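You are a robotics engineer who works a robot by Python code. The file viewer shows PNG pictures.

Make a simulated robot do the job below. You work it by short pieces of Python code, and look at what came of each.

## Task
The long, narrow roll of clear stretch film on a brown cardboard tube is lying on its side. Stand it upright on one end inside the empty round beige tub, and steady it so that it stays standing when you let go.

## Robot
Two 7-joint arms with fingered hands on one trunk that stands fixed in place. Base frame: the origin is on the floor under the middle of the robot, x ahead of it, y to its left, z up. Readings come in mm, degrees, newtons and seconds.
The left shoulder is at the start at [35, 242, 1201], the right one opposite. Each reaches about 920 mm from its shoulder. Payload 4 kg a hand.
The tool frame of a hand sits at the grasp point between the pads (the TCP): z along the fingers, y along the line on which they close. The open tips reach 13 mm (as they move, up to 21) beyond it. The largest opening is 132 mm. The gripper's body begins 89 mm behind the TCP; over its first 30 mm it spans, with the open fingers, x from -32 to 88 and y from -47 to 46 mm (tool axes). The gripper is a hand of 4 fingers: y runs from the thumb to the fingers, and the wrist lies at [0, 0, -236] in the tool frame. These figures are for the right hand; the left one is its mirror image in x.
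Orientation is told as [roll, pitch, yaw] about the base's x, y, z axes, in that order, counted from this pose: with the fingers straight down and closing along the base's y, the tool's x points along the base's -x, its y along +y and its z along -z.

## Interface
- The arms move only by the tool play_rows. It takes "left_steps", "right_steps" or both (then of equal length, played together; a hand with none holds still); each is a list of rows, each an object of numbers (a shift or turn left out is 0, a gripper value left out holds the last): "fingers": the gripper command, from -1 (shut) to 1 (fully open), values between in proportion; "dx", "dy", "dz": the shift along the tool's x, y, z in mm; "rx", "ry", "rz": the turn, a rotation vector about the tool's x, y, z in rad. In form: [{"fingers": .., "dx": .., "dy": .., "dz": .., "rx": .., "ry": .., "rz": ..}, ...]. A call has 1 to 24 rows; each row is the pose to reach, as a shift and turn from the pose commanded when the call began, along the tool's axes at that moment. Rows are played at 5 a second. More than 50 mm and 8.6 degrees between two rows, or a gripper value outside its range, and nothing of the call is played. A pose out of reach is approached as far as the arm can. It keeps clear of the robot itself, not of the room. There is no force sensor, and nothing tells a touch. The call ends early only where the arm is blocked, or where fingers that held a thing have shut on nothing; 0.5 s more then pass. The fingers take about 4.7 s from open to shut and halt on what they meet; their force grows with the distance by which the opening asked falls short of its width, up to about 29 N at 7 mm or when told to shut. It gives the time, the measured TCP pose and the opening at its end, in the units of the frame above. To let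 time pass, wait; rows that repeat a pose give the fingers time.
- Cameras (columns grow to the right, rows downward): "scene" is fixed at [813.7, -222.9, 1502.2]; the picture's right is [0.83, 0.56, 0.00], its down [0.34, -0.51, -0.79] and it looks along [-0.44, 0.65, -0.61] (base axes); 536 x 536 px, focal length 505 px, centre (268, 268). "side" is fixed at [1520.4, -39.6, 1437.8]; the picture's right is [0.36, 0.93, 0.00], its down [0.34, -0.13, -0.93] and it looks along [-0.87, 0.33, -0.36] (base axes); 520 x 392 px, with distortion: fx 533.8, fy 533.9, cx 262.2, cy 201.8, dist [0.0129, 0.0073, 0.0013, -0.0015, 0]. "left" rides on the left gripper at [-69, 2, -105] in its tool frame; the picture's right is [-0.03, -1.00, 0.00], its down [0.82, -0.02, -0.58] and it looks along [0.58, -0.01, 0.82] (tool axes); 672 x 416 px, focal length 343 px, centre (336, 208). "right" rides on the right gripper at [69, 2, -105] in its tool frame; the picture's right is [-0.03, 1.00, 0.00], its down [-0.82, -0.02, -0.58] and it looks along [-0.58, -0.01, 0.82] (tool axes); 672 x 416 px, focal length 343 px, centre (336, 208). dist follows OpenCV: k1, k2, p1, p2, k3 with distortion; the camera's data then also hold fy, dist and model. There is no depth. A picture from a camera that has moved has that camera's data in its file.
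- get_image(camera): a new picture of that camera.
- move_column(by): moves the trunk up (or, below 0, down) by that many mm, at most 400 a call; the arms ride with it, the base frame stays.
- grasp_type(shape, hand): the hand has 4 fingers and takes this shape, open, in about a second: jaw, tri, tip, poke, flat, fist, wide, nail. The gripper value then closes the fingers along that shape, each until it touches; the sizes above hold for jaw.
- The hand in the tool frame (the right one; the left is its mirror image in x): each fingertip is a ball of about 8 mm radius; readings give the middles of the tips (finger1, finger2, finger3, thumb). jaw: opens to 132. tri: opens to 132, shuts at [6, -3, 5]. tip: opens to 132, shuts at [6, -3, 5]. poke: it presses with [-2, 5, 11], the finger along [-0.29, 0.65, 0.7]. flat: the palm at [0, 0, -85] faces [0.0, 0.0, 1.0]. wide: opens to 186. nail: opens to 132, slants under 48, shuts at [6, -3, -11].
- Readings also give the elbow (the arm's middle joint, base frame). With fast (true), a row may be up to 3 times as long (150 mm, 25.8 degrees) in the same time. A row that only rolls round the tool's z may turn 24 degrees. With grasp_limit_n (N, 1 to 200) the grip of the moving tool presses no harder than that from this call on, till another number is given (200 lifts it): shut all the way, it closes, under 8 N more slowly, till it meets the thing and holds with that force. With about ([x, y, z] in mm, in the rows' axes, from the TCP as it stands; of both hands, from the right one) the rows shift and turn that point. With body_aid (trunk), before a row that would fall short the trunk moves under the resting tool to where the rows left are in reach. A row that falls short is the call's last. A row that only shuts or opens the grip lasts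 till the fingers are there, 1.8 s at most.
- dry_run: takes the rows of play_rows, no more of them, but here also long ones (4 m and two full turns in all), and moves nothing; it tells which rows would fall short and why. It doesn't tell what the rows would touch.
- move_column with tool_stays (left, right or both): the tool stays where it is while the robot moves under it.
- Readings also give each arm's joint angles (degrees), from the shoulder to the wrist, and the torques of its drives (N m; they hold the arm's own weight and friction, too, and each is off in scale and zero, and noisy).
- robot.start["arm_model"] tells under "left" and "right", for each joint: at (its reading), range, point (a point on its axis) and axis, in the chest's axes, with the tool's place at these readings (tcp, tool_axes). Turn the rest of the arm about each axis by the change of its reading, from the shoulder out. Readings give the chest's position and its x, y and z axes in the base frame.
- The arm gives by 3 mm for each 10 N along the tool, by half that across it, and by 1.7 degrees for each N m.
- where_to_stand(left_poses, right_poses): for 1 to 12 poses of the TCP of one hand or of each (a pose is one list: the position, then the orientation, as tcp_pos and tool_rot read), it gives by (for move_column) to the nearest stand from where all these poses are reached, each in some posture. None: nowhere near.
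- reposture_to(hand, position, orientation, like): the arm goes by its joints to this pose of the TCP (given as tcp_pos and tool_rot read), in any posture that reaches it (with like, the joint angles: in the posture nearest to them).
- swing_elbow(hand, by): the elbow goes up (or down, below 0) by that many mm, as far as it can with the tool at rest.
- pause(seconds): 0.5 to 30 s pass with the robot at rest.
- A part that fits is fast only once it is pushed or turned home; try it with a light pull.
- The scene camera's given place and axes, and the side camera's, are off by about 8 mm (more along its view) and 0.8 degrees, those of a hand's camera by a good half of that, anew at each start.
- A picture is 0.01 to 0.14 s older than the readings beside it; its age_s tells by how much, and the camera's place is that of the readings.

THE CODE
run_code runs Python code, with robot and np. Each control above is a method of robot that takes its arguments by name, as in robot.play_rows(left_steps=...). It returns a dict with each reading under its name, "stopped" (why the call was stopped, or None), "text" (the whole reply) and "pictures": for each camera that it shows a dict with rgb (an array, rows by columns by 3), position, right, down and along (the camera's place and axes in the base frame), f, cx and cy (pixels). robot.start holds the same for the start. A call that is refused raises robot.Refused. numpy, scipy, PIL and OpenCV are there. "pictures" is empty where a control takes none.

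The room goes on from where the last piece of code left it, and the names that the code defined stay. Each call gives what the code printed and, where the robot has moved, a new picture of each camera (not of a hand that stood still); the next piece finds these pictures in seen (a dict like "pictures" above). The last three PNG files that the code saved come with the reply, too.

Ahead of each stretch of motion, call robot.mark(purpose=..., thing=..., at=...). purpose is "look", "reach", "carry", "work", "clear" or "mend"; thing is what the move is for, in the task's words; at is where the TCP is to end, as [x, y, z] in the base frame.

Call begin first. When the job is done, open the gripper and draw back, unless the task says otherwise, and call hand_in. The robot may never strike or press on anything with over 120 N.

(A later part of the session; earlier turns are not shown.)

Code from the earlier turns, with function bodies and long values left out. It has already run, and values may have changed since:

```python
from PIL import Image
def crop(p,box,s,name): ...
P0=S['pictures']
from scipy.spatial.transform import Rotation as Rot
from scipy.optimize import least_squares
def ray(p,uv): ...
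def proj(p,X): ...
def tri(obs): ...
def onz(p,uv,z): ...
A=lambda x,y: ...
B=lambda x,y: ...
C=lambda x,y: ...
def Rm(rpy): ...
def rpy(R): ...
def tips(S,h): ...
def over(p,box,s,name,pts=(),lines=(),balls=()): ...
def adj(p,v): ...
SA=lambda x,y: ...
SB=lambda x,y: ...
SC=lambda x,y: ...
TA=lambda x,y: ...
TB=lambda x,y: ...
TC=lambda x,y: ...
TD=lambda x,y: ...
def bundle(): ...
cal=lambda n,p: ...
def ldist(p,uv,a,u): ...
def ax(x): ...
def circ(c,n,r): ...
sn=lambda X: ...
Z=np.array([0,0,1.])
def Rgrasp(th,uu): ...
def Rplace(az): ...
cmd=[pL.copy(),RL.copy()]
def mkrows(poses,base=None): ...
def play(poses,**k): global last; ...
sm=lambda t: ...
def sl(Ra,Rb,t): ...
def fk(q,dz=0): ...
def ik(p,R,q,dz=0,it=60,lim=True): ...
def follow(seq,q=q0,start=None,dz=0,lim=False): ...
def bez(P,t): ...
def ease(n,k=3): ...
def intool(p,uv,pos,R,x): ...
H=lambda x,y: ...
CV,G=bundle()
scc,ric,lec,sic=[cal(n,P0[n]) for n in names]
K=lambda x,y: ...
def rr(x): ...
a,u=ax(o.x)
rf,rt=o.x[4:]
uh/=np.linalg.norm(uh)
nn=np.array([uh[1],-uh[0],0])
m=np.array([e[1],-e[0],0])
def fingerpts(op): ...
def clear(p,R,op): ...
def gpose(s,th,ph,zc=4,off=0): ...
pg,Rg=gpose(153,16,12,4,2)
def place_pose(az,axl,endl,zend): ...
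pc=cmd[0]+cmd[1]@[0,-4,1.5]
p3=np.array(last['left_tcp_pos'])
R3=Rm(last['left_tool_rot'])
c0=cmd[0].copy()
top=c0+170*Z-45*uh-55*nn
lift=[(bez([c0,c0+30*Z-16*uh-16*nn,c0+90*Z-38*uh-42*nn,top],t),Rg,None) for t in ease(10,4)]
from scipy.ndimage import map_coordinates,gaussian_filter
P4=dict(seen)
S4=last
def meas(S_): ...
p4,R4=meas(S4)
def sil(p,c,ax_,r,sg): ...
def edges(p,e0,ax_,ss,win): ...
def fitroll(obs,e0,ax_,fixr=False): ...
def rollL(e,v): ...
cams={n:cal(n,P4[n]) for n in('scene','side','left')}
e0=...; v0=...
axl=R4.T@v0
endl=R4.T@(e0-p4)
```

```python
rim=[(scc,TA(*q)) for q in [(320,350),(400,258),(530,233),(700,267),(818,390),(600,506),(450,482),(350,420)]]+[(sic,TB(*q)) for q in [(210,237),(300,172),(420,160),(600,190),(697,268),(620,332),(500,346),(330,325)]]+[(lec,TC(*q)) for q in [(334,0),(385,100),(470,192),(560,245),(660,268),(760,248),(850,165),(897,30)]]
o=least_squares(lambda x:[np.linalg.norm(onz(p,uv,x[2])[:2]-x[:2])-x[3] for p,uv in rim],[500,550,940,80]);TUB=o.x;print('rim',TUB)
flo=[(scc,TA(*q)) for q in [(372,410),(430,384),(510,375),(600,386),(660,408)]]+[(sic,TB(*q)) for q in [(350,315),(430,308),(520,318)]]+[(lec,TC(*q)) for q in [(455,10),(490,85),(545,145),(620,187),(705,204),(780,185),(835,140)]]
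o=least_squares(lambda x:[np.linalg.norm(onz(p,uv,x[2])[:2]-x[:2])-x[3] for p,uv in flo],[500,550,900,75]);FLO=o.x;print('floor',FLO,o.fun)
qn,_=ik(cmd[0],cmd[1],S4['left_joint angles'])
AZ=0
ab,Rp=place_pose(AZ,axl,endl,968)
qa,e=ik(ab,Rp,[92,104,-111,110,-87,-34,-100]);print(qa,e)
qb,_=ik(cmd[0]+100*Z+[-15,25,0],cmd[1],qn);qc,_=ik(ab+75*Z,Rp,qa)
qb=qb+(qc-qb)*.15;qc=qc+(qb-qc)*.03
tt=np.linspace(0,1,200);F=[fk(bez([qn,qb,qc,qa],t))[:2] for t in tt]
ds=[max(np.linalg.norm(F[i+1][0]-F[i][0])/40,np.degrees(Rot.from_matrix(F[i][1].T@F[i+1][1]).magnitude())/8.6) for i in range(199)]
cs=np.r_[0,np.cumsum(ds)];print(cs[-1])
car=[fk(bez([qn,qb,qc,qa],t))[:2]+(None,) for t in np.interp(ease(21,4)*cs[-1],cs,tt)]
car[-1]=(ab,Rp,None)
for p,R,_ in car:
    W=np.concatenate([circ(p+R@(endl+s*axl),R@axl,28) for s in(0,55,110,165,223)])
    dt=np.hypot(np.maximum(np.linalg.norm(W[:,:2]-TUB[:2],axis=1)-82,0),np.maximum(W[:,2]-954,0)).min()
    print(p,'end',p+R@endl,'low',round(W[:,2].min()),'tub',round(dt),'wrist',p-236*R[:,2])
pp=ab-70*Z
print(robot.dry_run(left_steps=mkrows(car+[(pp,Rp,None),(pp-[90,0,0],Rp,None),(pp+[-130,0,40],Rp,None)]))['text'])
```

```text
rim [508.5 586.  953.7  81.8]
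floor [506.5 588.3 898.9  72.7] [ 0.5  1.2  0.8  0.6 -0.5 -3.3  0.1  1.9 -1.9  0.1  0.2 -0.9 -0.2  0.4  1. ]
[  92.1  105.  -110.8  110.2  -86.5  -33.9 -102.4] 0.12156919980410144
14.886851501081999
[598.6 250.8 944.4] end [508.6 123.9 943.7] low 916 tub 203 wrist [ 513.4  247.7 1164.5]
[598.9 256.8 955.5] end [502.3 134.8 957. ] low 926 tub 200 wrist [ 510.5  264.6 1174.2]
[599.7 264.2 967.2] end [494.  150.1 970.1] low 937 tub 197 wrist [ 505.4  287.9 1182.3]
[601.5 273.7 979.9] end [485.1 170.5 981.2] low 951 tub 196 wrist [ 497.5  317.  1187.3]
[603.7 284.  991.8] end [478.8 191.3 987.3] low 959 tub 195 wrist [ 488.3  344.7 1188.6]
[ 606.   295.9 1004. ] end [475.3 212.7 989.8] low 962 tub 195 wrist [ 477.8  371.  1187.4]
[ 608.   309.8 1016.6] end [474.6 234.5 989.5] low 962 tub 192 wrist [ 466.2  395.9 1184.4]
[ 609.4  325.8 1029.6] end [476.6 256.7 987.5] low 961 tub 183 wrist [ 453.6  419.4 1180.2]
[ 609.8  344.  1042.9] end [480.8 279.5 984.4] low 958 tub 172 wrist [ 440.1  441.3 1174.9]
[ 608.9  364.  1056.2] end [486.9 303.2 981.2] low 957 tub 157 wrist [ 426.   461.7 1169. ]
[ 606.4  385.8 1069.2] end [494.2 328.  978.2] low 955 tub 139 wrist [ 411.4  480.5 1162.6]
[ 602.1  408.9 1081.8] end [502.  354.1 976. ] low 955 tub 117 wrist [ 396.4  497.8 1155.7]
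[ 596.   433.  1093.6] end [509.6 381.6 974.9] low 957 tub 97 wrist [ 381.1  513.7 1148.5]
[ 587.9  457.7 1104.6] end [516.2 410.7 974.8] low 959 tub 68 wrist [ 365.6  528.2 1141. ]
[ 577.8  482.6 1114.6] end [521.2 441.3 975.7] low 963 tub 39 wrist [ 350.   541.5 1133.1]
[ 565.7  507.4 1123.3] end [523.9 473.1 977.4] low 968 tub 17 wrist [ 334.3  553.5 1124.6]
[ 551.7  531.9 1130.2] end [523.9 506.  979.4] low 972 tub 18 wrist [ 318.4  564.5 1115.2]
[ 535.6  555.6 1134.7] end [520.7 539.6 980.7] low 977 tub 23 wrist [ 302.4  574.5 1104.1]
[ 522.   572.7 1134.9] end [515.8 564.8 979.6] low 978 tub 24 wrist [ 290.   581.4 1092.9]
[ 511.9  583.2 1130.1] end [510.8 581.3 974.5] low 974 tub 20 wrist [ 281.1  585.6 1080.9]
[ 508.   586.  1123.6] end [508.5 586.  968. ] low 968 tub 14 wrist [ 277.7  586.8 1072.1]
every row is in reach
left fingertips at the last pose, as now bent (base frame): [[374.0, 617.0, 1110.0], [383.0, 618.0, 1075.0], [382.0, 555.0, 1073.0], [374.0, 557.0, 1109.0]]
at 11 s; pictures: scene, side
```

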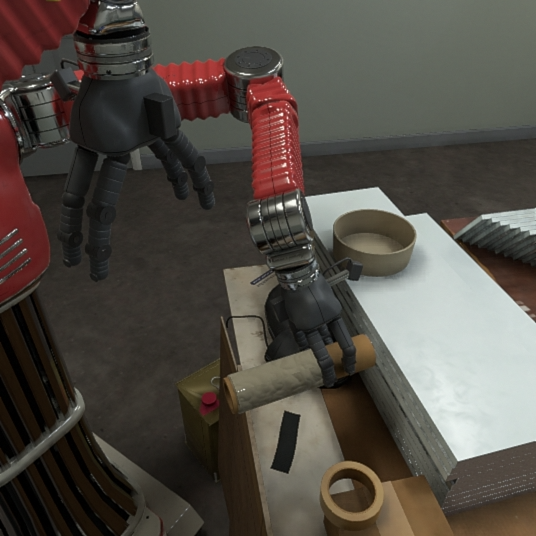

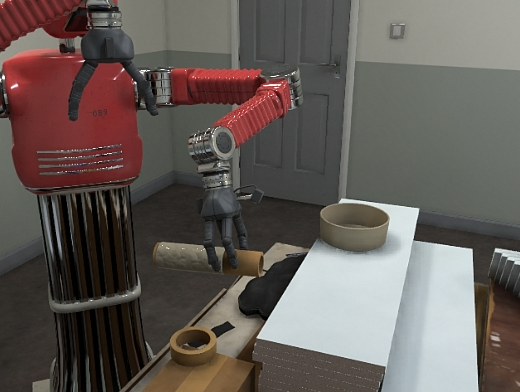

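```python
TUB[:2]=[508,586.6]
ab,Rp=place_pose(AZ,axl,endl,978)
qa,e=ik(ab,Rp,[92,104,-111,110,-87,-34,-100])
qb,_=ik(cmd[0]+105*Z+[-15,25,0],cmd[1],qn);qc,_=ik(ab+75*Z,Rp,qa)
qb=qb+(qc-qb)*.15;qc=qc+(qb-qc)*.03
def pth(t):
    p,R=fk(bez([qn,qb,qc,qa],t))[:2];return p+Z*40*3*t*t*(1-t),R
F=[pth(t) for t in tt]
ds=[max(np.linalg.norm(F[i+1][0]-F[i][0])/40,np.degrees(Rot.from_matrix(F[i][1].T@F[i+1][1]).magnitude())/8.6) for i in range(199)]
cs=np.r_[0,np.cumsum(ds)]
car=[pth(t)+(None,) for t in np.interp(ease(22,4)*cs[-1],cs,tt)];car[-1]=(ab,Rp,None)
cl=[]
for p,R,_ in car:
    W=np.concatenate([circ(p+R@(endl+s*axl),R@axl,28) for s in(0,55,110,165,223)])
    cl.append(round(np.hypot(np.maximum(np.linalg.norm(W[:,:2]-TUB[:2],axis=1)-82,0),np.maximum(W[:,2]-954,0)).min()))
print(cl)
pp=ab-80*Z
d=robot.dry_run(left_steps=mkrows(car+[(pp,Rp,None),(pp-[110,0,0],Rp,None)]));print(d['text'])
if 'every row' in d['text'] and min(cl)>20:
    robot.mark(purpose='carry',thing='roll of clear stretch film',at=pp.tolist())
    play(car)
```

```text
[204, 201, 199, 198, 198, 199, 199, 193, 185, 173, 157, 138, 117, 92, 67, 48, 42, 45, 45, 41, 31, 24]
every row is in reach
left fingertips at the last pose, as now bent (base frame): [[393.0, 618.0, 1070.0], [402.0, 619.0, 1035.0], [402.0, 556.0, 1033.0], [394.0, 558.0, 1069.0]]
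t: 16.2
left_tcp_pos: [504.0, 586.8, 1130.9]
left_tool_rot: [173.9, -77.2, -173.8]
left_opening: 46.1
left_shape: jaw
left_fingertips: [[-18.0, 30.5, 4.1], [18.2, 32.1, 5.5], [17.5, -31.3, 3.9], [-19.3, -27.6, 3.9]]
left_joint angles: [147.2, 123.5, -139.3, 111.5, -136.7, -4.3, -69.4]
left_joint torques: [3.79, -13.5, 9.84, 2.6, 0.04, -1.33, 0.01]
left_elbow: [-50.4, 548.7, 1041.6]
right_tcp_pos: [466.3, 57.2, 1230.1]
right_tool_rot: [0.1, 0.1, 0.0]
right_opening: 132.0
right_shape: jaw
right_fingertips: [[18.6, 74.3, 5.2], [-18.5, 73.9, 4.9], [-18.8, -74.0, 5.1], [17.9, -73.6, 4.7]]
right_joint angles: [112.4, 1.1, -69.8, 70.8, 102.7, -114.9, -14.0]
right_joint torques: [16.6, 2.68, 6.51, -0.35, 0.23, -0.67, -0.14]
right_elbow: [366.5, -221.5, 1325.4]
left joints allow a turn about the tool's z of: [120.0, -270.0]
trunk travel left (down, up): [-427.0, 328.0]
chest position: [17.0, -0.2, 1200.4]
chest axes: [[0.9982, 0.0001, -0.0597], [-0.0001, 1.0, -0.0001], [0.0597, 0.0001, 0.9982]]
cmd [ 507.5  586.6 1133.6] [ 172.3  -77.3 -172.3]
at 16 s; pictures: scene, left, side
```

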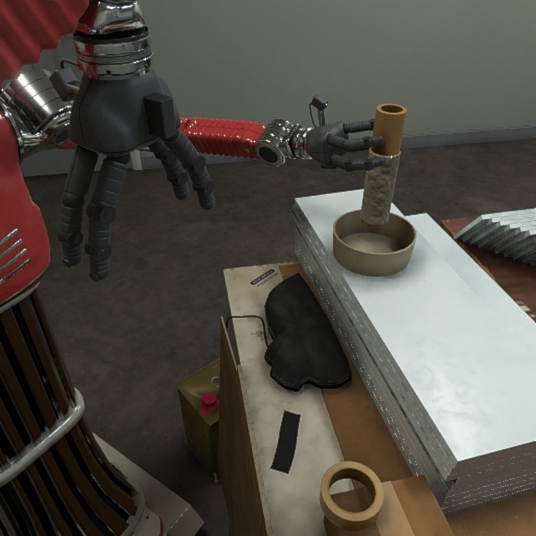

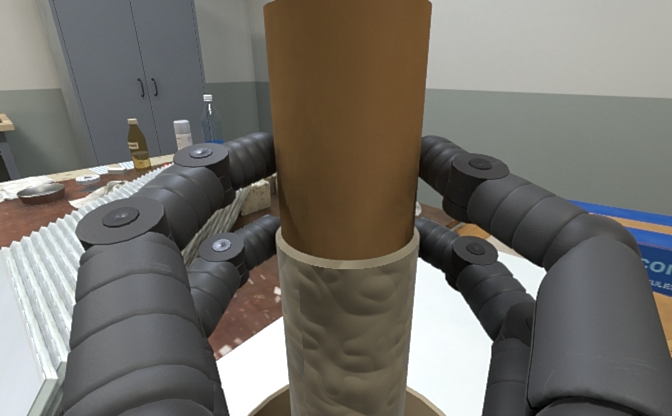

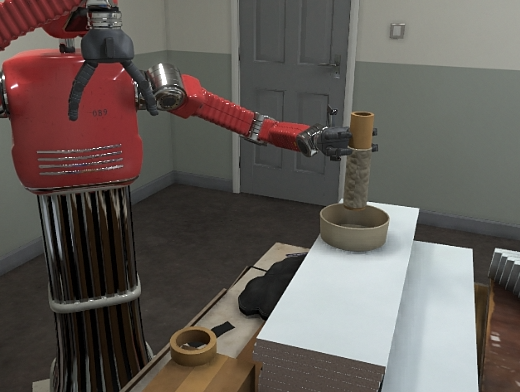

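```python
P5=dict(seen);S5=last;p5,R5=meas(S5)
cams={n:cal(n,P5[n]) for n in('scene','side','left')}
e0,v0=p5+R5@endl,R5@axl;print('pred',e0,np.degrees(v0[:2]).round(2).tolist())
for it in range(2):
    o1=edges(cams['scene'],e0,v0,list(range(12,120,6))+[195,202,208,215],2)+edges(cams['side'],e0,v0,list(range(12,120,6))+[195,202,208,215],2)
    o2=edges(cams['left'],e0,v0,list(range(50,125,8))+list(range(185,220,6)),6)
    e0,v0=fitroll(o1+o2,e0,v0)
print('all',e0,np.degrees(v0[:2]).round(2).tolist())
e1,v1=fitroll(o1,e0,v0);print('fixed',e1,np.degrees(v1[:2]).round(2).tolist())
TL_=[circ(TUB[:3],Z,TUB[3]),circ(np.r_[TUB[:2],899],Z,73)]
over(cams['scene'],(320,90,440,290),6,'a.png',lines=rollL(e0,v0)+TL_)
over(cams['side'],(305,100,405,260),7,'b.png',lines=rollL(e0,v0)+TL_)
pp=ab-78*Z
tail=[(ab-z*Z,Rp,None) for z in(15,30,45,60,78)]+[(pp+[-x,0,x*.2],Rp,None) for x in(30,60,90,120)]
follow(tail,np.array(S5['left_joint angles']),lim=True)
print(robot.dry_run(left_steps=mkrows(tail))['text'])
```

```text
pred [504.9 585.9 975.3] [-0.13, 0.34]
n 111 x [-0.03, 0.79, 0.47, -0.3, -0.21, 0.13] med 0.44
n 112 x [0.11, -0.03, -0.09, 0.05, -0.22, 0.1] med 0.47
all [504.5 586.6 975.3] [0.13, 0.34]
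n 82 x [-0.07, 0.73, 0.1, 0.28, -0.27, -0.23] med 0.43
fixed [504.1 587.1 975.3] [0.09, 0.5]
[ 507.5  586.6 1118.6] [ 148.   123.4 -141.8  109.8 -137.2   -6.2  -70. ] 0.0 elbow [ -47.7  547.8 1041.4]
[ 507.5  586.6 1103.6] [ 148.6  124.1 -143.9  108.8 -137.8   -7.9  -70.7] 0.0 elbow [ -48.   545.  1036.3]
[ 507.5  586.6 1088.6] [ 149.2  124.8 -146.   107.6 -138.4   -9.6  -71.3] 0.0 elbow [ -48.   542.4 1031.5]
[ 507.5  586.6 1073.6] [ 150.1  125.6 -147.   106.4 -140.3  -11.3  -70.8] 12.0 elbow [ -47.6  539.3 1026. ]
[ 507.5  586.6 1055.6] [ 153.7  129.4 -147.   104.8 -158.1  -11.5  -56.5] 30.9 elbow [ -46.   526.  1004.6]
[ 477.5  586.6 1061.6] [ 147.4  131.6 -143.9  108.6 -163.1  -12.   -50.8] 0.0 elbow [ -73.7  518.4 1007.2]
[ 447.5  586.6 1067.6] [ 140.6  133.6 -138.5  112.1 -162.9  -13.3  -49.5] 0.0 elbow [-102.4  512.3 1017.2]
[ 417.5  586.6 1073.6] [ 134.3  135.9 -133.6  115.2 -162.7  -15.   -48.2] 0.0 elbow [-130.3  504.  1028.8]
[ 387.5  586.6 1079.6] [ 128.4  138.6 -129.2  117.8 -162.6  -17.3  -46.8] 0.0 elbow [-157.1  493.7 1041.9]
every row is in reach
left fingertips at the last pose, as now bent (base frame): [[383.0, 617.0, 1096.0], [392.0, 619.0, 1061.0], [392.0, 556.0, 1059.0], [384.0, 558.0, 1095.0]]
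at 16 s; pictures: scene, side, a.png, b.png
```

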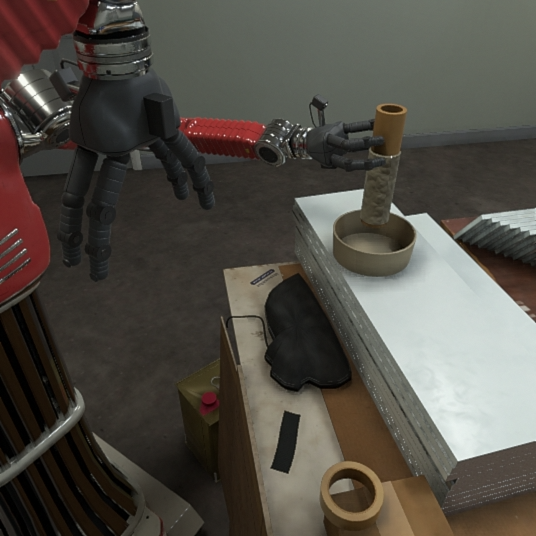

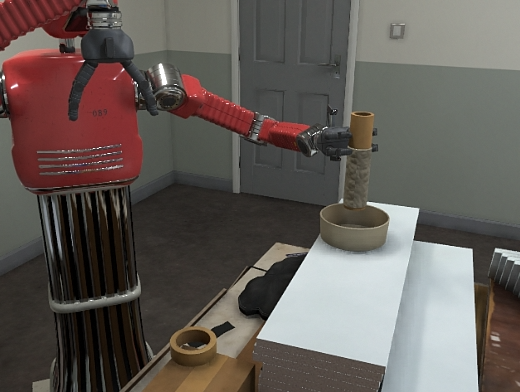

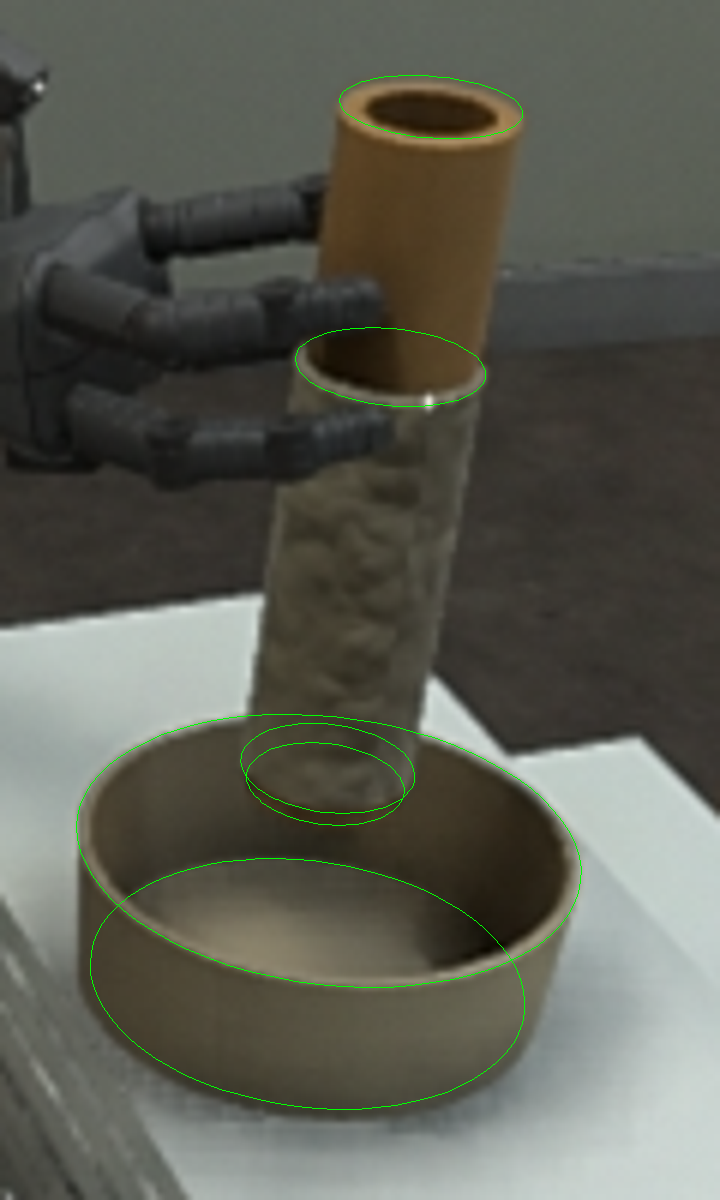

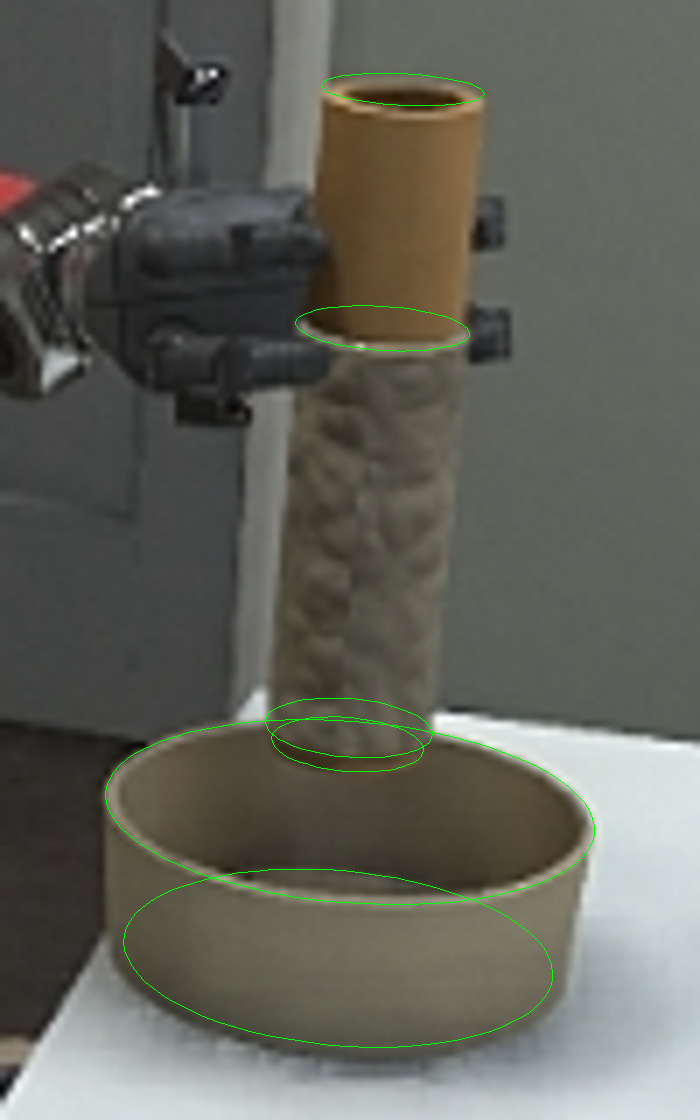

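```python
q5=np.array(S5['left_joint angles']);print(fk(q5)[0],p5)
def selfmotion(p,R,q,n=14,step=6):
    q,_=ik(p,R,q,lim=False);out=[]
    for sg in(1,-1):
        qq=q.copy();prev=None
        for i in range(n):
            P,Rr,pts,axs=fk(qq);J=np.r_[np.cross(axs,P-pts).T,300*axs.T];nv=np.linalg.svd(J)[2][-1]
            nv=nv*(sg if prev is None else np.sign(nv@prev));prev=nv
            qq,_=ik(p,R,qq+step*nv,lim=False);out.append((fk(qq)[2][3],qq))
    out.sort(key=lambda s:s[0][2]);return out
for az,dx in((0,0),(0,-12),(-8,-5),(8,-5)):
    p,R=place_pose(az,axl,endl,899);print('az',az,dx)
    for el,q in selfmotion(p+[dx,0,0],R,q5,18,8)[::3]:print('  ',el,q)
```

```text
[ 503.6  585.7 1134. ] [ 504.   586.8 1130.9]
az 0 0
   [-11.4 454.5 920.7] [ 168.8  146.1 -142.9  104.6 -245.7  -21.6   17.8]
   [-27.8 480.2 945.7] [ 163.8  140.5 -145.8  104.6 -228.4  -15.4    5.1]
   [-35.5 495.7 963.3] [ 160.6  136.9 -147.4  104.6 -210.6  -12.4   -9.9]
   [-40.  506.7 977.1] [ 158.2  134.2 -148.4  104.6 -192.8  -11.1  -25.6]
   [-43.  516.1 989.8] [ 156.1  131.8 -149.2  104.6 -175.1  -10.9  -41.4]
   [ -45.2  525.6 1003.6] [ 153.8  129.3 -150.   104.6 -157.4  -11.7  -57.2]
   [ -46.8  541.2 1028.9] [ 149.5  124.7 -151.   104.6 -133.8  -14.9  -77.5]
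   [ -44.6  558.2 1061.3] [ 143.7  119.1 -151.6  104.6 -116.5  -20.6  -90.5]
   [ -33.   578.1 1110.2] [ 132.7  110.8 -149.6  104.6 -102.2  -30.2  -98.4]
   [ -14.3  590.2 1153.8] [ 116.2  103.7 -141.1  104.6  -93.8  -39.3 -100.6]
   [   0.4  594.5 1179.2] [  98.   100.  -127.7  104.6  -89.7  -44.9 -100.9]
   [  11.   596.  1194.8] [  79.9   98.3 -112.7  104.6  -87.3  -48.5 -100.8]
az 0 -12
   [-21.  450.2 919.3] [ 167.1  147.1 -141.1  106.  -245.5  -22.5   17.9]
   [-38.3 476.5 945.2] [ 161.8  141.5 -143.9  106.  -228.3  -16.     5.3]
   [-46.6 492.5 963.5] [ 158.4  137.8 -145.5  106.  -210.5  -13.    -9.7]
   [-51.3 503.9 978. ] [ 155.8  135.  -146.5  106.  -192.8  -11.6  -25.3]
   [-54.5 513.7 991.3] [ 153.5  132.6 -147.2  106.  -175.1  -11.4  -41.1]
   [ -56.8  523.5 1005.8] [ 151.   130.  -147.9  106.  -157.4  -12.2  -56.9]
   [ -58.3  539.7 1032.3] [ 146.3  125.3 -148.7  106.  -133.8  -15.6  -77.1]
   [ -55.6  557.1 1065.7] [ 140.   119.7 -148.9  106.  -116.7  -21.4  -90.1]
   [ -43.4  576.9 1114.3] [ 128.3  111.7 -146.2  106.  -102.8  -30.9  -97.8]
   [ -24.5  589.  1157.3] [ 111.5  105.  -137.3  106.   -94.6  -40.  -100.2]
   [  -8.7  593.7 1183.8] [  93.3  101.4 -124.1  106.   -90.3  -45.8 -100.5]
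   [   3.5  595.5 1201. ] [  75.1   99.7 -109.3  106.   -87.7  -49.8 -100.4]
az -8 -5
   [  5.2 452.8 917.1] [ 172.5  146.7 -139.2   99.2 -241.3  -36.    14.5]
   [-19.5 484.5 947.8] [ 165.5  139.8 -143.4   99.2 -224.5  -28.3    3.6]
   [-32.7 507.3 975.5] [ 160.2  134.2 -146.    99.2 -206.9  -24.1   -9.7]
   [ -39.8  524.9 1000.4] [ 155.7  129.6 -147.8   99.2 -189.   -22.3  -24.1]
   [ -43.2  540.  1025.1] [ 151.2  125.2 -149.    99.1 -171.1  -22.3  -38.7]
   [ -43.4  554.5 1052.6] [ 146.1  120.5 -149.8   99.1 -153.3  -24.1  -53.1]
   [ -36.   574.4 1099.5] [ 135.8  112.7 -149.    99.1 -130.5  -30.2  -70. ]
   [ -21.9  586.9 1140.2] [ 122.5  106.  -143.8   99.1 -116.8  -37.3  -78.5]
   [  -6.4  593.1 1170.7] [ 105.3  101.4 -132.7   99.1 -108.6  -43.3  -82.4]
   [   5.5  595.5 1189.5] [  87.1   99.1 -118.5   99.1 -104.1  -47.4  -84.1]
   [  15.1  596.4 1202.6] [  69.1   98.  -103.4   99.1 -101.1  -50.4  -85. ]
   [  23.9  596.6 1213.6] [ 51.1  97.8 -87.9  99.1 -98.7 -53.  -85.6]
az 8 -5
   [-40.7 480.2 949.3] [ 160.7  140.3 -148.2  110.2 -245.7   -1.7   20.7]
   [-41.8 482.8 952.1] [ 160.2  139.7 -148.5  110.2 -228.6   -1.1    3.9]
   [-42.3 484.  953.4] [ 160.   139.5 -148.6  110.2 -211.5   -0.9  -12.9]
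   [-42.6 484.9 954.4] [ 159.8  139.3 -148.7  110.2 -194.4   -0.8  -29.8]
   [-42.9 485.6 955.3] [ 159.7  139.1 -148.7  110.2 -177.4   -0.8  -46.7]
   [-43.2 486.4 956.2] [ 159.5  138.9 -148.8  110.2 -160.4   -0.8  -63.6]
   [-43.8 487.9 957.8] [ 159.3  138.6 -148.9  110.2 -137.6   -1.   -86.1]
   [-44.5 490.  960.2] [ 158.9  138.1 -149.1  110.2 -120.5   -1.5 -102.9]
   [-46.6 496.  967.2] [ 157.7  136.7 -149.6  110.2 -103.1   -3.2 -119.2]
   [ -52.7  526.4 1008. ] [ 151.3  128.9 -151.8  110.2  -89.4  -12.7 -126.9]
   [ -45.3  564.6 1077.3] [ 139.4  116.6 -152.6  110.2  -82.9  -27.6 -123.9]
   [ -24.4  585.7 1135.7] [ 123.7  106.6 -146.8  110.2  -78.2  -39.6 -120.3]
at 16 s; pictures: none, as the robot has not moved
```

```python
axl=R5.T@v0;endl=R5.T@(e0-p5)
robot.mark(purpose='carry',thing='roll of clear stretch film',at=(p5-77*Z).tolist())
last=robot.move_column(by=-60);print(last['text'])
p6,R6=meas(last);print('end',p6+R6@endl,np.degrees((R6@axl)[:2]).round(2).tolist())
```

```text
t: 17.6
left_tcp_pos: [503.5, 587.4, 1071.2]
left_tool_rot: [172.3, -77.4, -172.2]
left_opening: 46.1
left_shape: jaw
left_fingertips: [[-18.0, 30.5, 4.1], [18.2, 32.1, 5.5], [17.5, -31.3, 3.9], [-19.3, -27.6, 3.9]]
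left_joint angles: [129.4, 115.8, -130.8, 112.6, -98.4, -16.0, -100.2]
left_joint torques: [3.36, -10.18, 9.72, 1.59, -0.02, -1.51, -0.02]
left_elbow: [-54.5, 570.5, 1049.3]
right_tcp_pos: [467.7, 56.9, 1172.1]
right_tool_rot: [0.1, 0.0, 0.0]
right_opening: 132.0
right_shape: jaw
right_fingertips: [[18.6, 74.3, 5.2], [-18.5, 73.9, 4.9], [-18.8, -74.0, 5.1], [17.9, -73.6, 4.7]]
right_joint angles: [114.1, 1.4, -68.7, 73.2, 103.0, -115.4, -11.8]
right_joint torques: [16.2, 3.51, 6.62, -0.27, 0.14, -0.45, -0.17]
right_elbow: [376.7, -220.5, 1263.4]
trunk travel left (down, up): [-367.0, 388.0]
chest position: [25.9, 0.5, 1141.0]
chest axes: [[0.9953, 0.0001, -0.0969], [-0.0001, 1.0, -0.0001], [0.0969, 0.0002, 0.9953]]
end [503.4 588.  915.6] [0.37, 0.01]
at 18 s; pictures: scene, right, left, side
```

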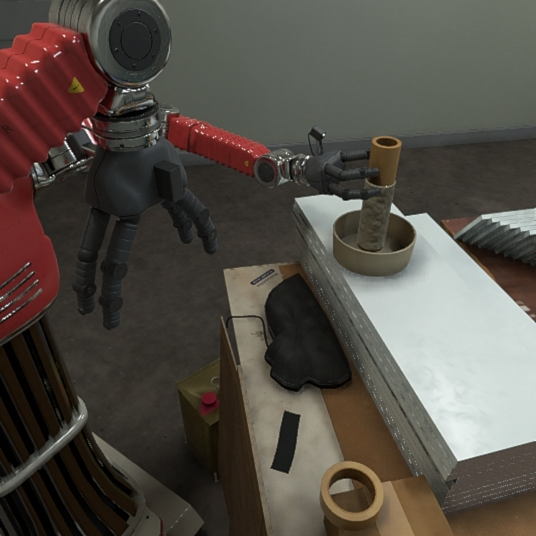

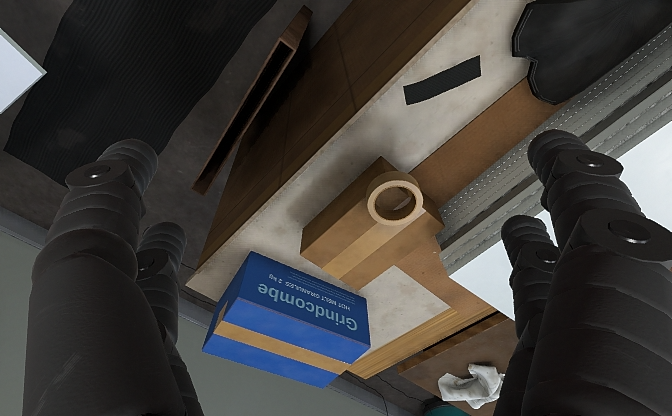

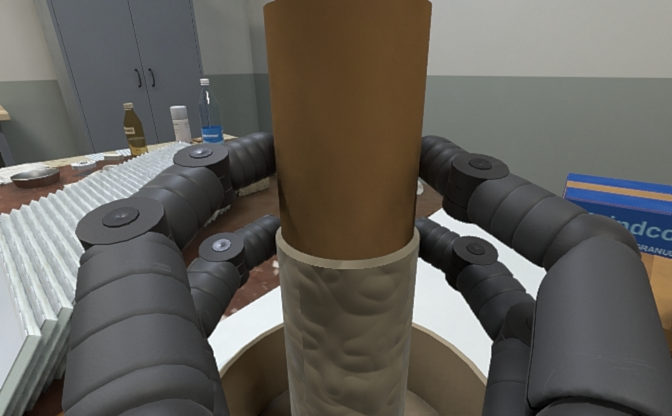

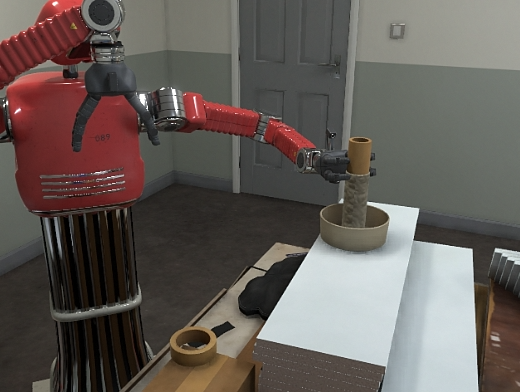

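```python
P6=dict(seen)
cmd[0],cmd[1]=p6.copy(),R6.copy()
play([(p6-z*Z,R6,None) for z in(4,9,13,16,18,19.5)])
p7,R7=meas(last);print('end',p7+R7@endl,np.degrees((R7@axl)[:2]).round(2).tolist())
```

```text
t: 19.1
left_tcp_pos: [502.2, 586.4, 1054.0]
left_tool_rot: [171.9, -77.1, -171.8]
left_opening: 46.1
left_shape: jaw
left_fingertips: [[-18.0, 30.5, 4.1], [18.2, 32.1, 5.5], [17.5, -31.3, 3.9], [-19.3, -27.6, 3.9]]
left_joint angles: [128.9, 115.1, -133.8, 111.5, -99.4, -19.7, -100.0]
left_joint torques: [1.41, -9.06, 7.12, 1.47, 0.0, -0.19, 0.1]
left_elbow: [-51.4, 568.6, 1050.1]
right_tcp_pos: [466.6, 56.8, 1170.9]
right_tool_rot: [0.1, 0.1, 0.0]
right_opening: 132.0
right_shape: jaw
right_fingertips: [[18.6, 74.3, 5.2], [-18.5, 73.9, 4.9], [-18.8, -74.0, 5.1], [17.9, -73.6, 4.7]]
right_joint angles: [114.0, 1.4, -68.8, 73.1, 102.9, -115.3, -11.9]
right_joint torques: [15.74, 3.4, 6.23, -0.56, 0.19, -0.47, -0.19]
right_elbow: [376.1, -221.9, 1263.2]
left joints allow a turn about the tool's z of: [120.0, -270.0]
trunk travel left (down, up): [-367.0, 388.0]
chest position: [25.6, 0.2, 1141.1]
chest axes: [[0.9953, 0.0001, -0.0966], [-0.0001, 1.0, 0.0001], [0.0966, -0.0001, 0.9953]]
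cmd [ 503.5  587.4 1051.7] [ 172.3  -77.4 -172.2]
end [502.8 587.4 898.4] [0.08, -0.12]
at 19 s; pictures: scene, left, side
```

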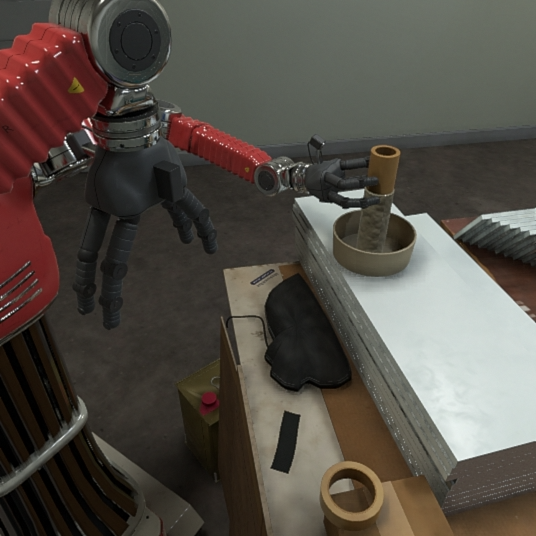

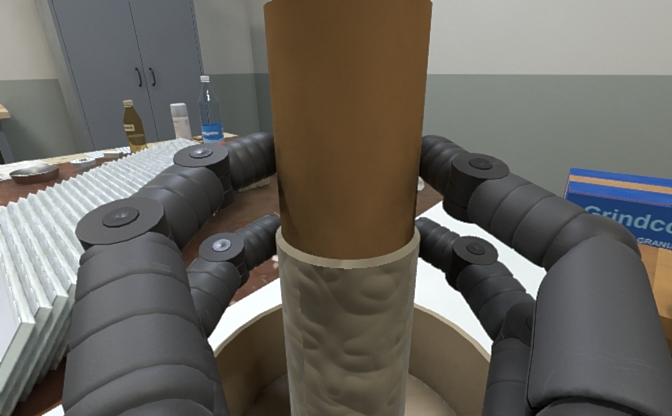

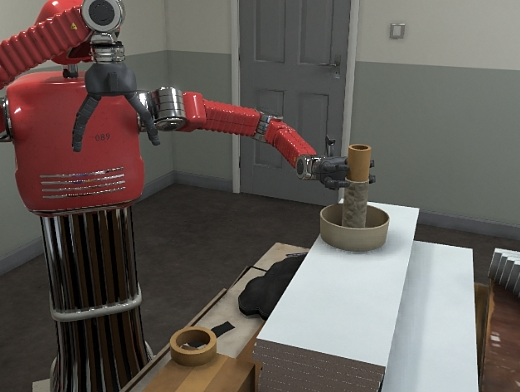

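```python
away=cmd[0]+[-135,0,30]
robot.mark(purpose='clear',thing='roll of clear stretch film',at=away.tolist())
play([(cmd[0],cmd[1],f) for f in(-.34,-.26,-.18,-.08,.3)])
```

```text
t: 21.4
left_tcp_pos: [503.7, 587.1, 1051.9]
left_tool_rot: [172.1, -77.4, -172.0]
left_opening: 83.4
left_shape: jaw
left_fingertips: [[-18.3, 50.0, 4.8], [18.5, 49.8, 5.4], [18.2, -51.0, 4.9], [-19.2, -51.7, 5.2]]
left_joint angles: [128.9, 115.1, -134.0, 111.4, -99.4, -19.6, -100.0]
left_joint torques: [2.54, -9.46, 9.3, 1.79, -0.1, -1.07, 0.1]
left_elbow: [-51.4, 568.6, 1050.1]
right_tcp_pos: [467.0, 56.9, 1170.7]
right_tool_rot: [0.1, 0.1, 0.0]
right_opening: 132.0
right_shape: jaw
right_fingertips: [[18.6, 74.3, 5.2], [-18.5, 73.9, 4.9], [-18.8, -74.0, 5.1], [17.9, -73.6, 4.7]]
right_joint angles: [114.0, 1.4, -68.8, 73.1, 102.9, -115.3, -11.9]
right_joint torques: [16.63, 3.09, 6.7, -0.1, 0.26, -0.61, -0.22]
right_elbow: [376.1, -221.9, 1263.2]
left joints allow a turn about the tool's z of: [120.0, -270.0]
trunk travel left (down, up): [-367.0, 388.0]
chest position: [26.0, 0.4, 1141.0]
chest axes: [[0.9953, 0.0001, -0.097], [-0.0001, 1.0, -0.0001], [0.097, 0.0001, 0.9953]]
cmd [ 503.5  587.4 1051.7] [ 172.3  -77.4 -172.2]
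at 21 s; pictures: scene, left, side
```

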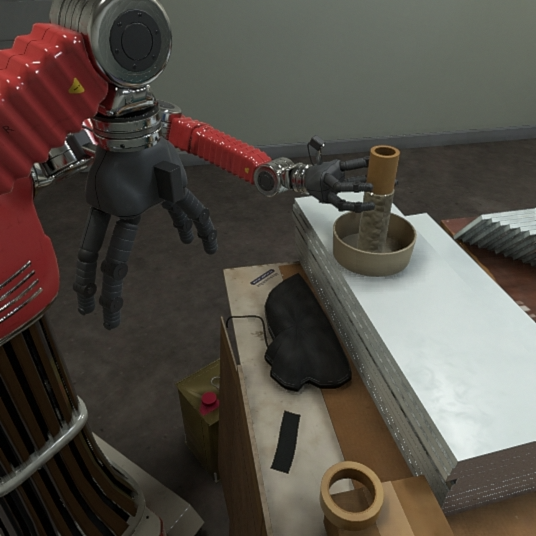

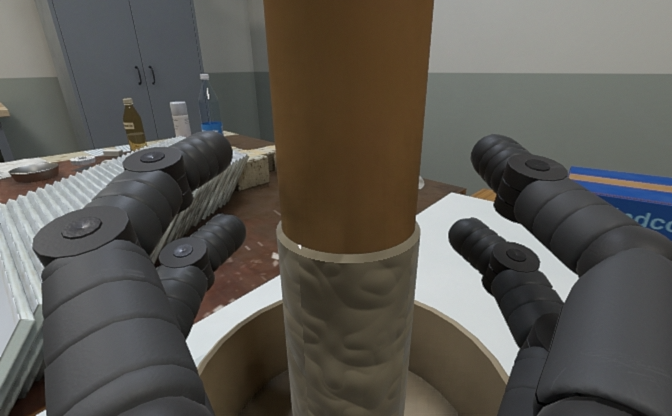

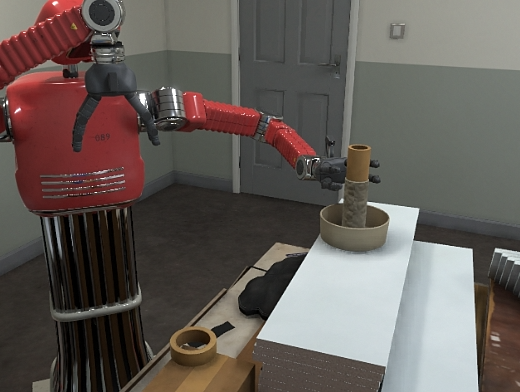

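```python
c0=cmd[0].copy();Rk=cmd[1].copy()
back=[(bez([c0,c0+[-70,0,5],away],t),Rk,min(1,.3+.1*(i+1))) for i,t in enumerate(ease(8,3))]
d=robot.dry_run(left_steps=mkrows(back));print(d['text'])
if 'every row' in d['text']: play(back)
```

```text
every row is in reach
left fingertips at the last pose, as now bent (base frame): [[369.0, 636.0, 1101.0], [377.0, 637.0, 1065.0], [378.0, 536.0, 1063.0], [370.0, 535.0, 1099.0]]
t: 24.0
left_tcp_pos: [368.1, 586.7, 1080.5]
left_tool_rot: [172.1, -77.4, -171.9]
left_opening: 132.3
left_shape: jaw
left_fingertips: [[-18.4, 73.6, 4.2], [18.0, 73.6, 6.1], [17.9, -74.3, 5.3], [-19.4, -74.2, 5.4]]
left_joint angles: [101.5, 133.4, -111.7, 124.4, -119.1, -25.3, -76.0]
left_joint torques: [-3.44, -1.71, 8.18, 0.62, 0.08, -1.14, 0.03]
left_elbow: [-174.4, 519.7, 1106.4]
right_tcp_pos: [466.9, 57.0, 1170.8]
right_tool_rot: [0.1, 0.1, 0.0]
right_opening: 132.0
right_shape: jaw
right_fingertips: [[18.6, 74.3, 5.2], [-18.5, 73.9, 4.9], [-18.8, -74.0, 5.1], [17.9, -73.6, 4.7]]
right_joint angles: [114.1, 1.3, -68.7, 73.0, 102.9, -115.4, -11.9]
right_joint torques: [16.84, 3.22, 7.2, -0.75, 0.16, -0.66, -0.18]
right_elbow: [376.1, -221.9, 1263.2]
left joints allow a turn about the tool's z of: [130.0, -260.0]
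trunk travel left (down, up): [-367.0, 388.0]
chest position: [27.7, 0.5, 1140.0]
chest axes: [[0.9952, 0.0, -0.0978], [0.0, 1.0, -0.0001], [0.0978, 0.0001, 0.9952]]
cmd [ 368.5  587.4 1081.7] [ 172.3  -77.4 -172.2]
at 24 s; pictures: scene, left, side
```

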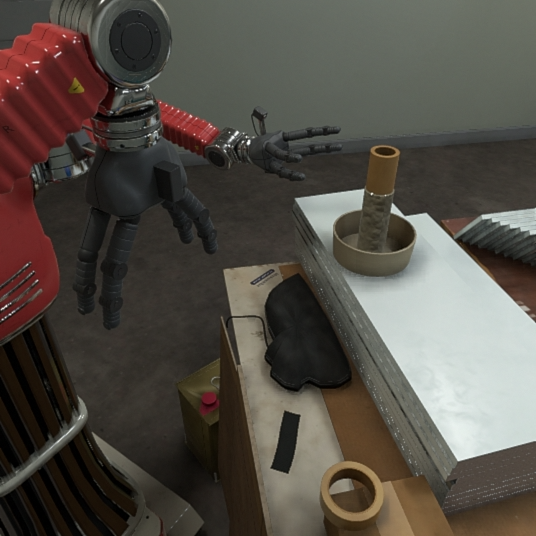

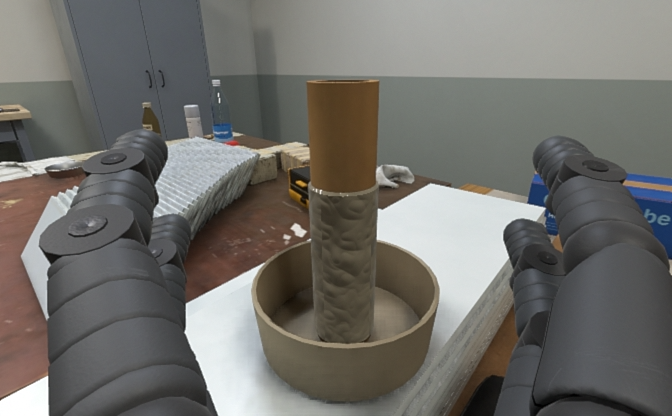

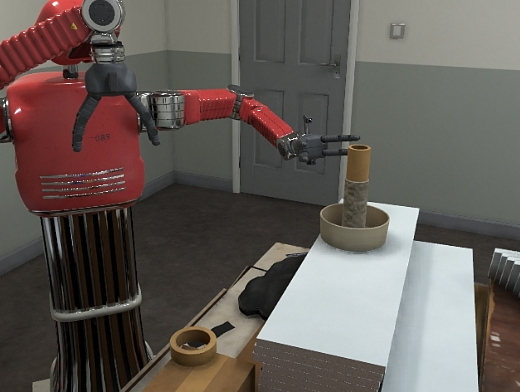

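```python
P9=dict(seen);cams={n:cal(n,P9[n]) for n in('scene','side','left')}
e0,v0=p7+R7@endl,Z.copy()
for it in range(2):
    ob=sum([edges(cams[n],e0,v0,list(range(60,140,6))+list(range(155,215,6)),2 if n!='left' else 4) for n in cams],[])
    e0,v0=fitroll(ob,e0,v0)
print('foot',e0,'lean',np.degrees(np.arccos(v0[2])).round(2),'off centre',np.linalg.norm(e0[:2]-TUB[:2]).round(1))
Image.fromarray(np.hstack([P0['scene']['rgb'][130:,170:],P9['scene']['rgb'][130:,170:]])).resize((1464,812),Image.BICUBIC).save('a.png')
```

```text
n 140 x [1.9, -1.1, 0.14, -0.14, -0.22, 0.21] med 0.27
n 141 x [0.09, -0.13, -0.06, 0.08, -0.22, 0.2] med 0.28
foot [505.2 587.4 898.4] lean 0.06 off centre 2.9
at 24 s; pictures: a.png
```

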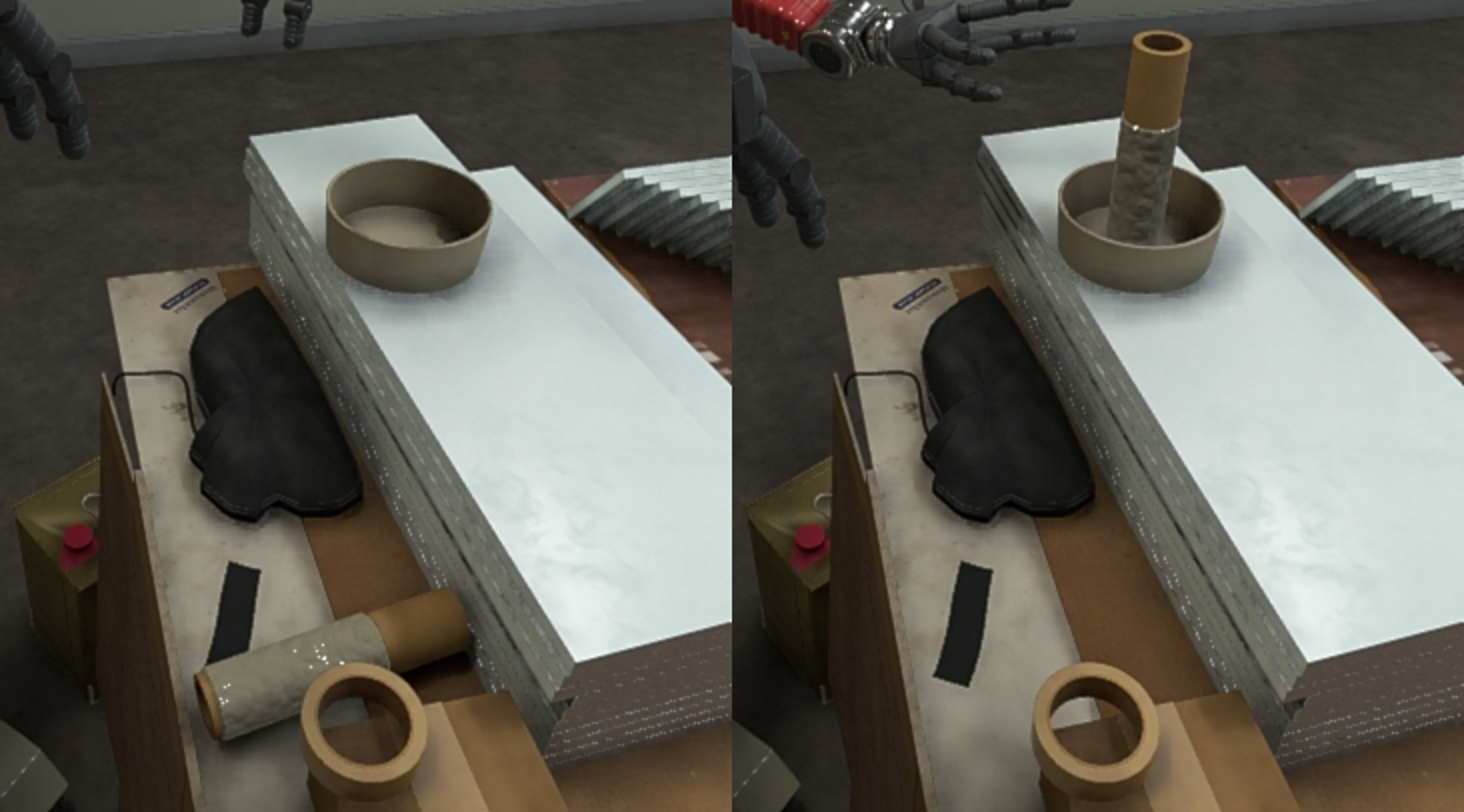

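Request:
hand_in()

```text
Handed in.
```

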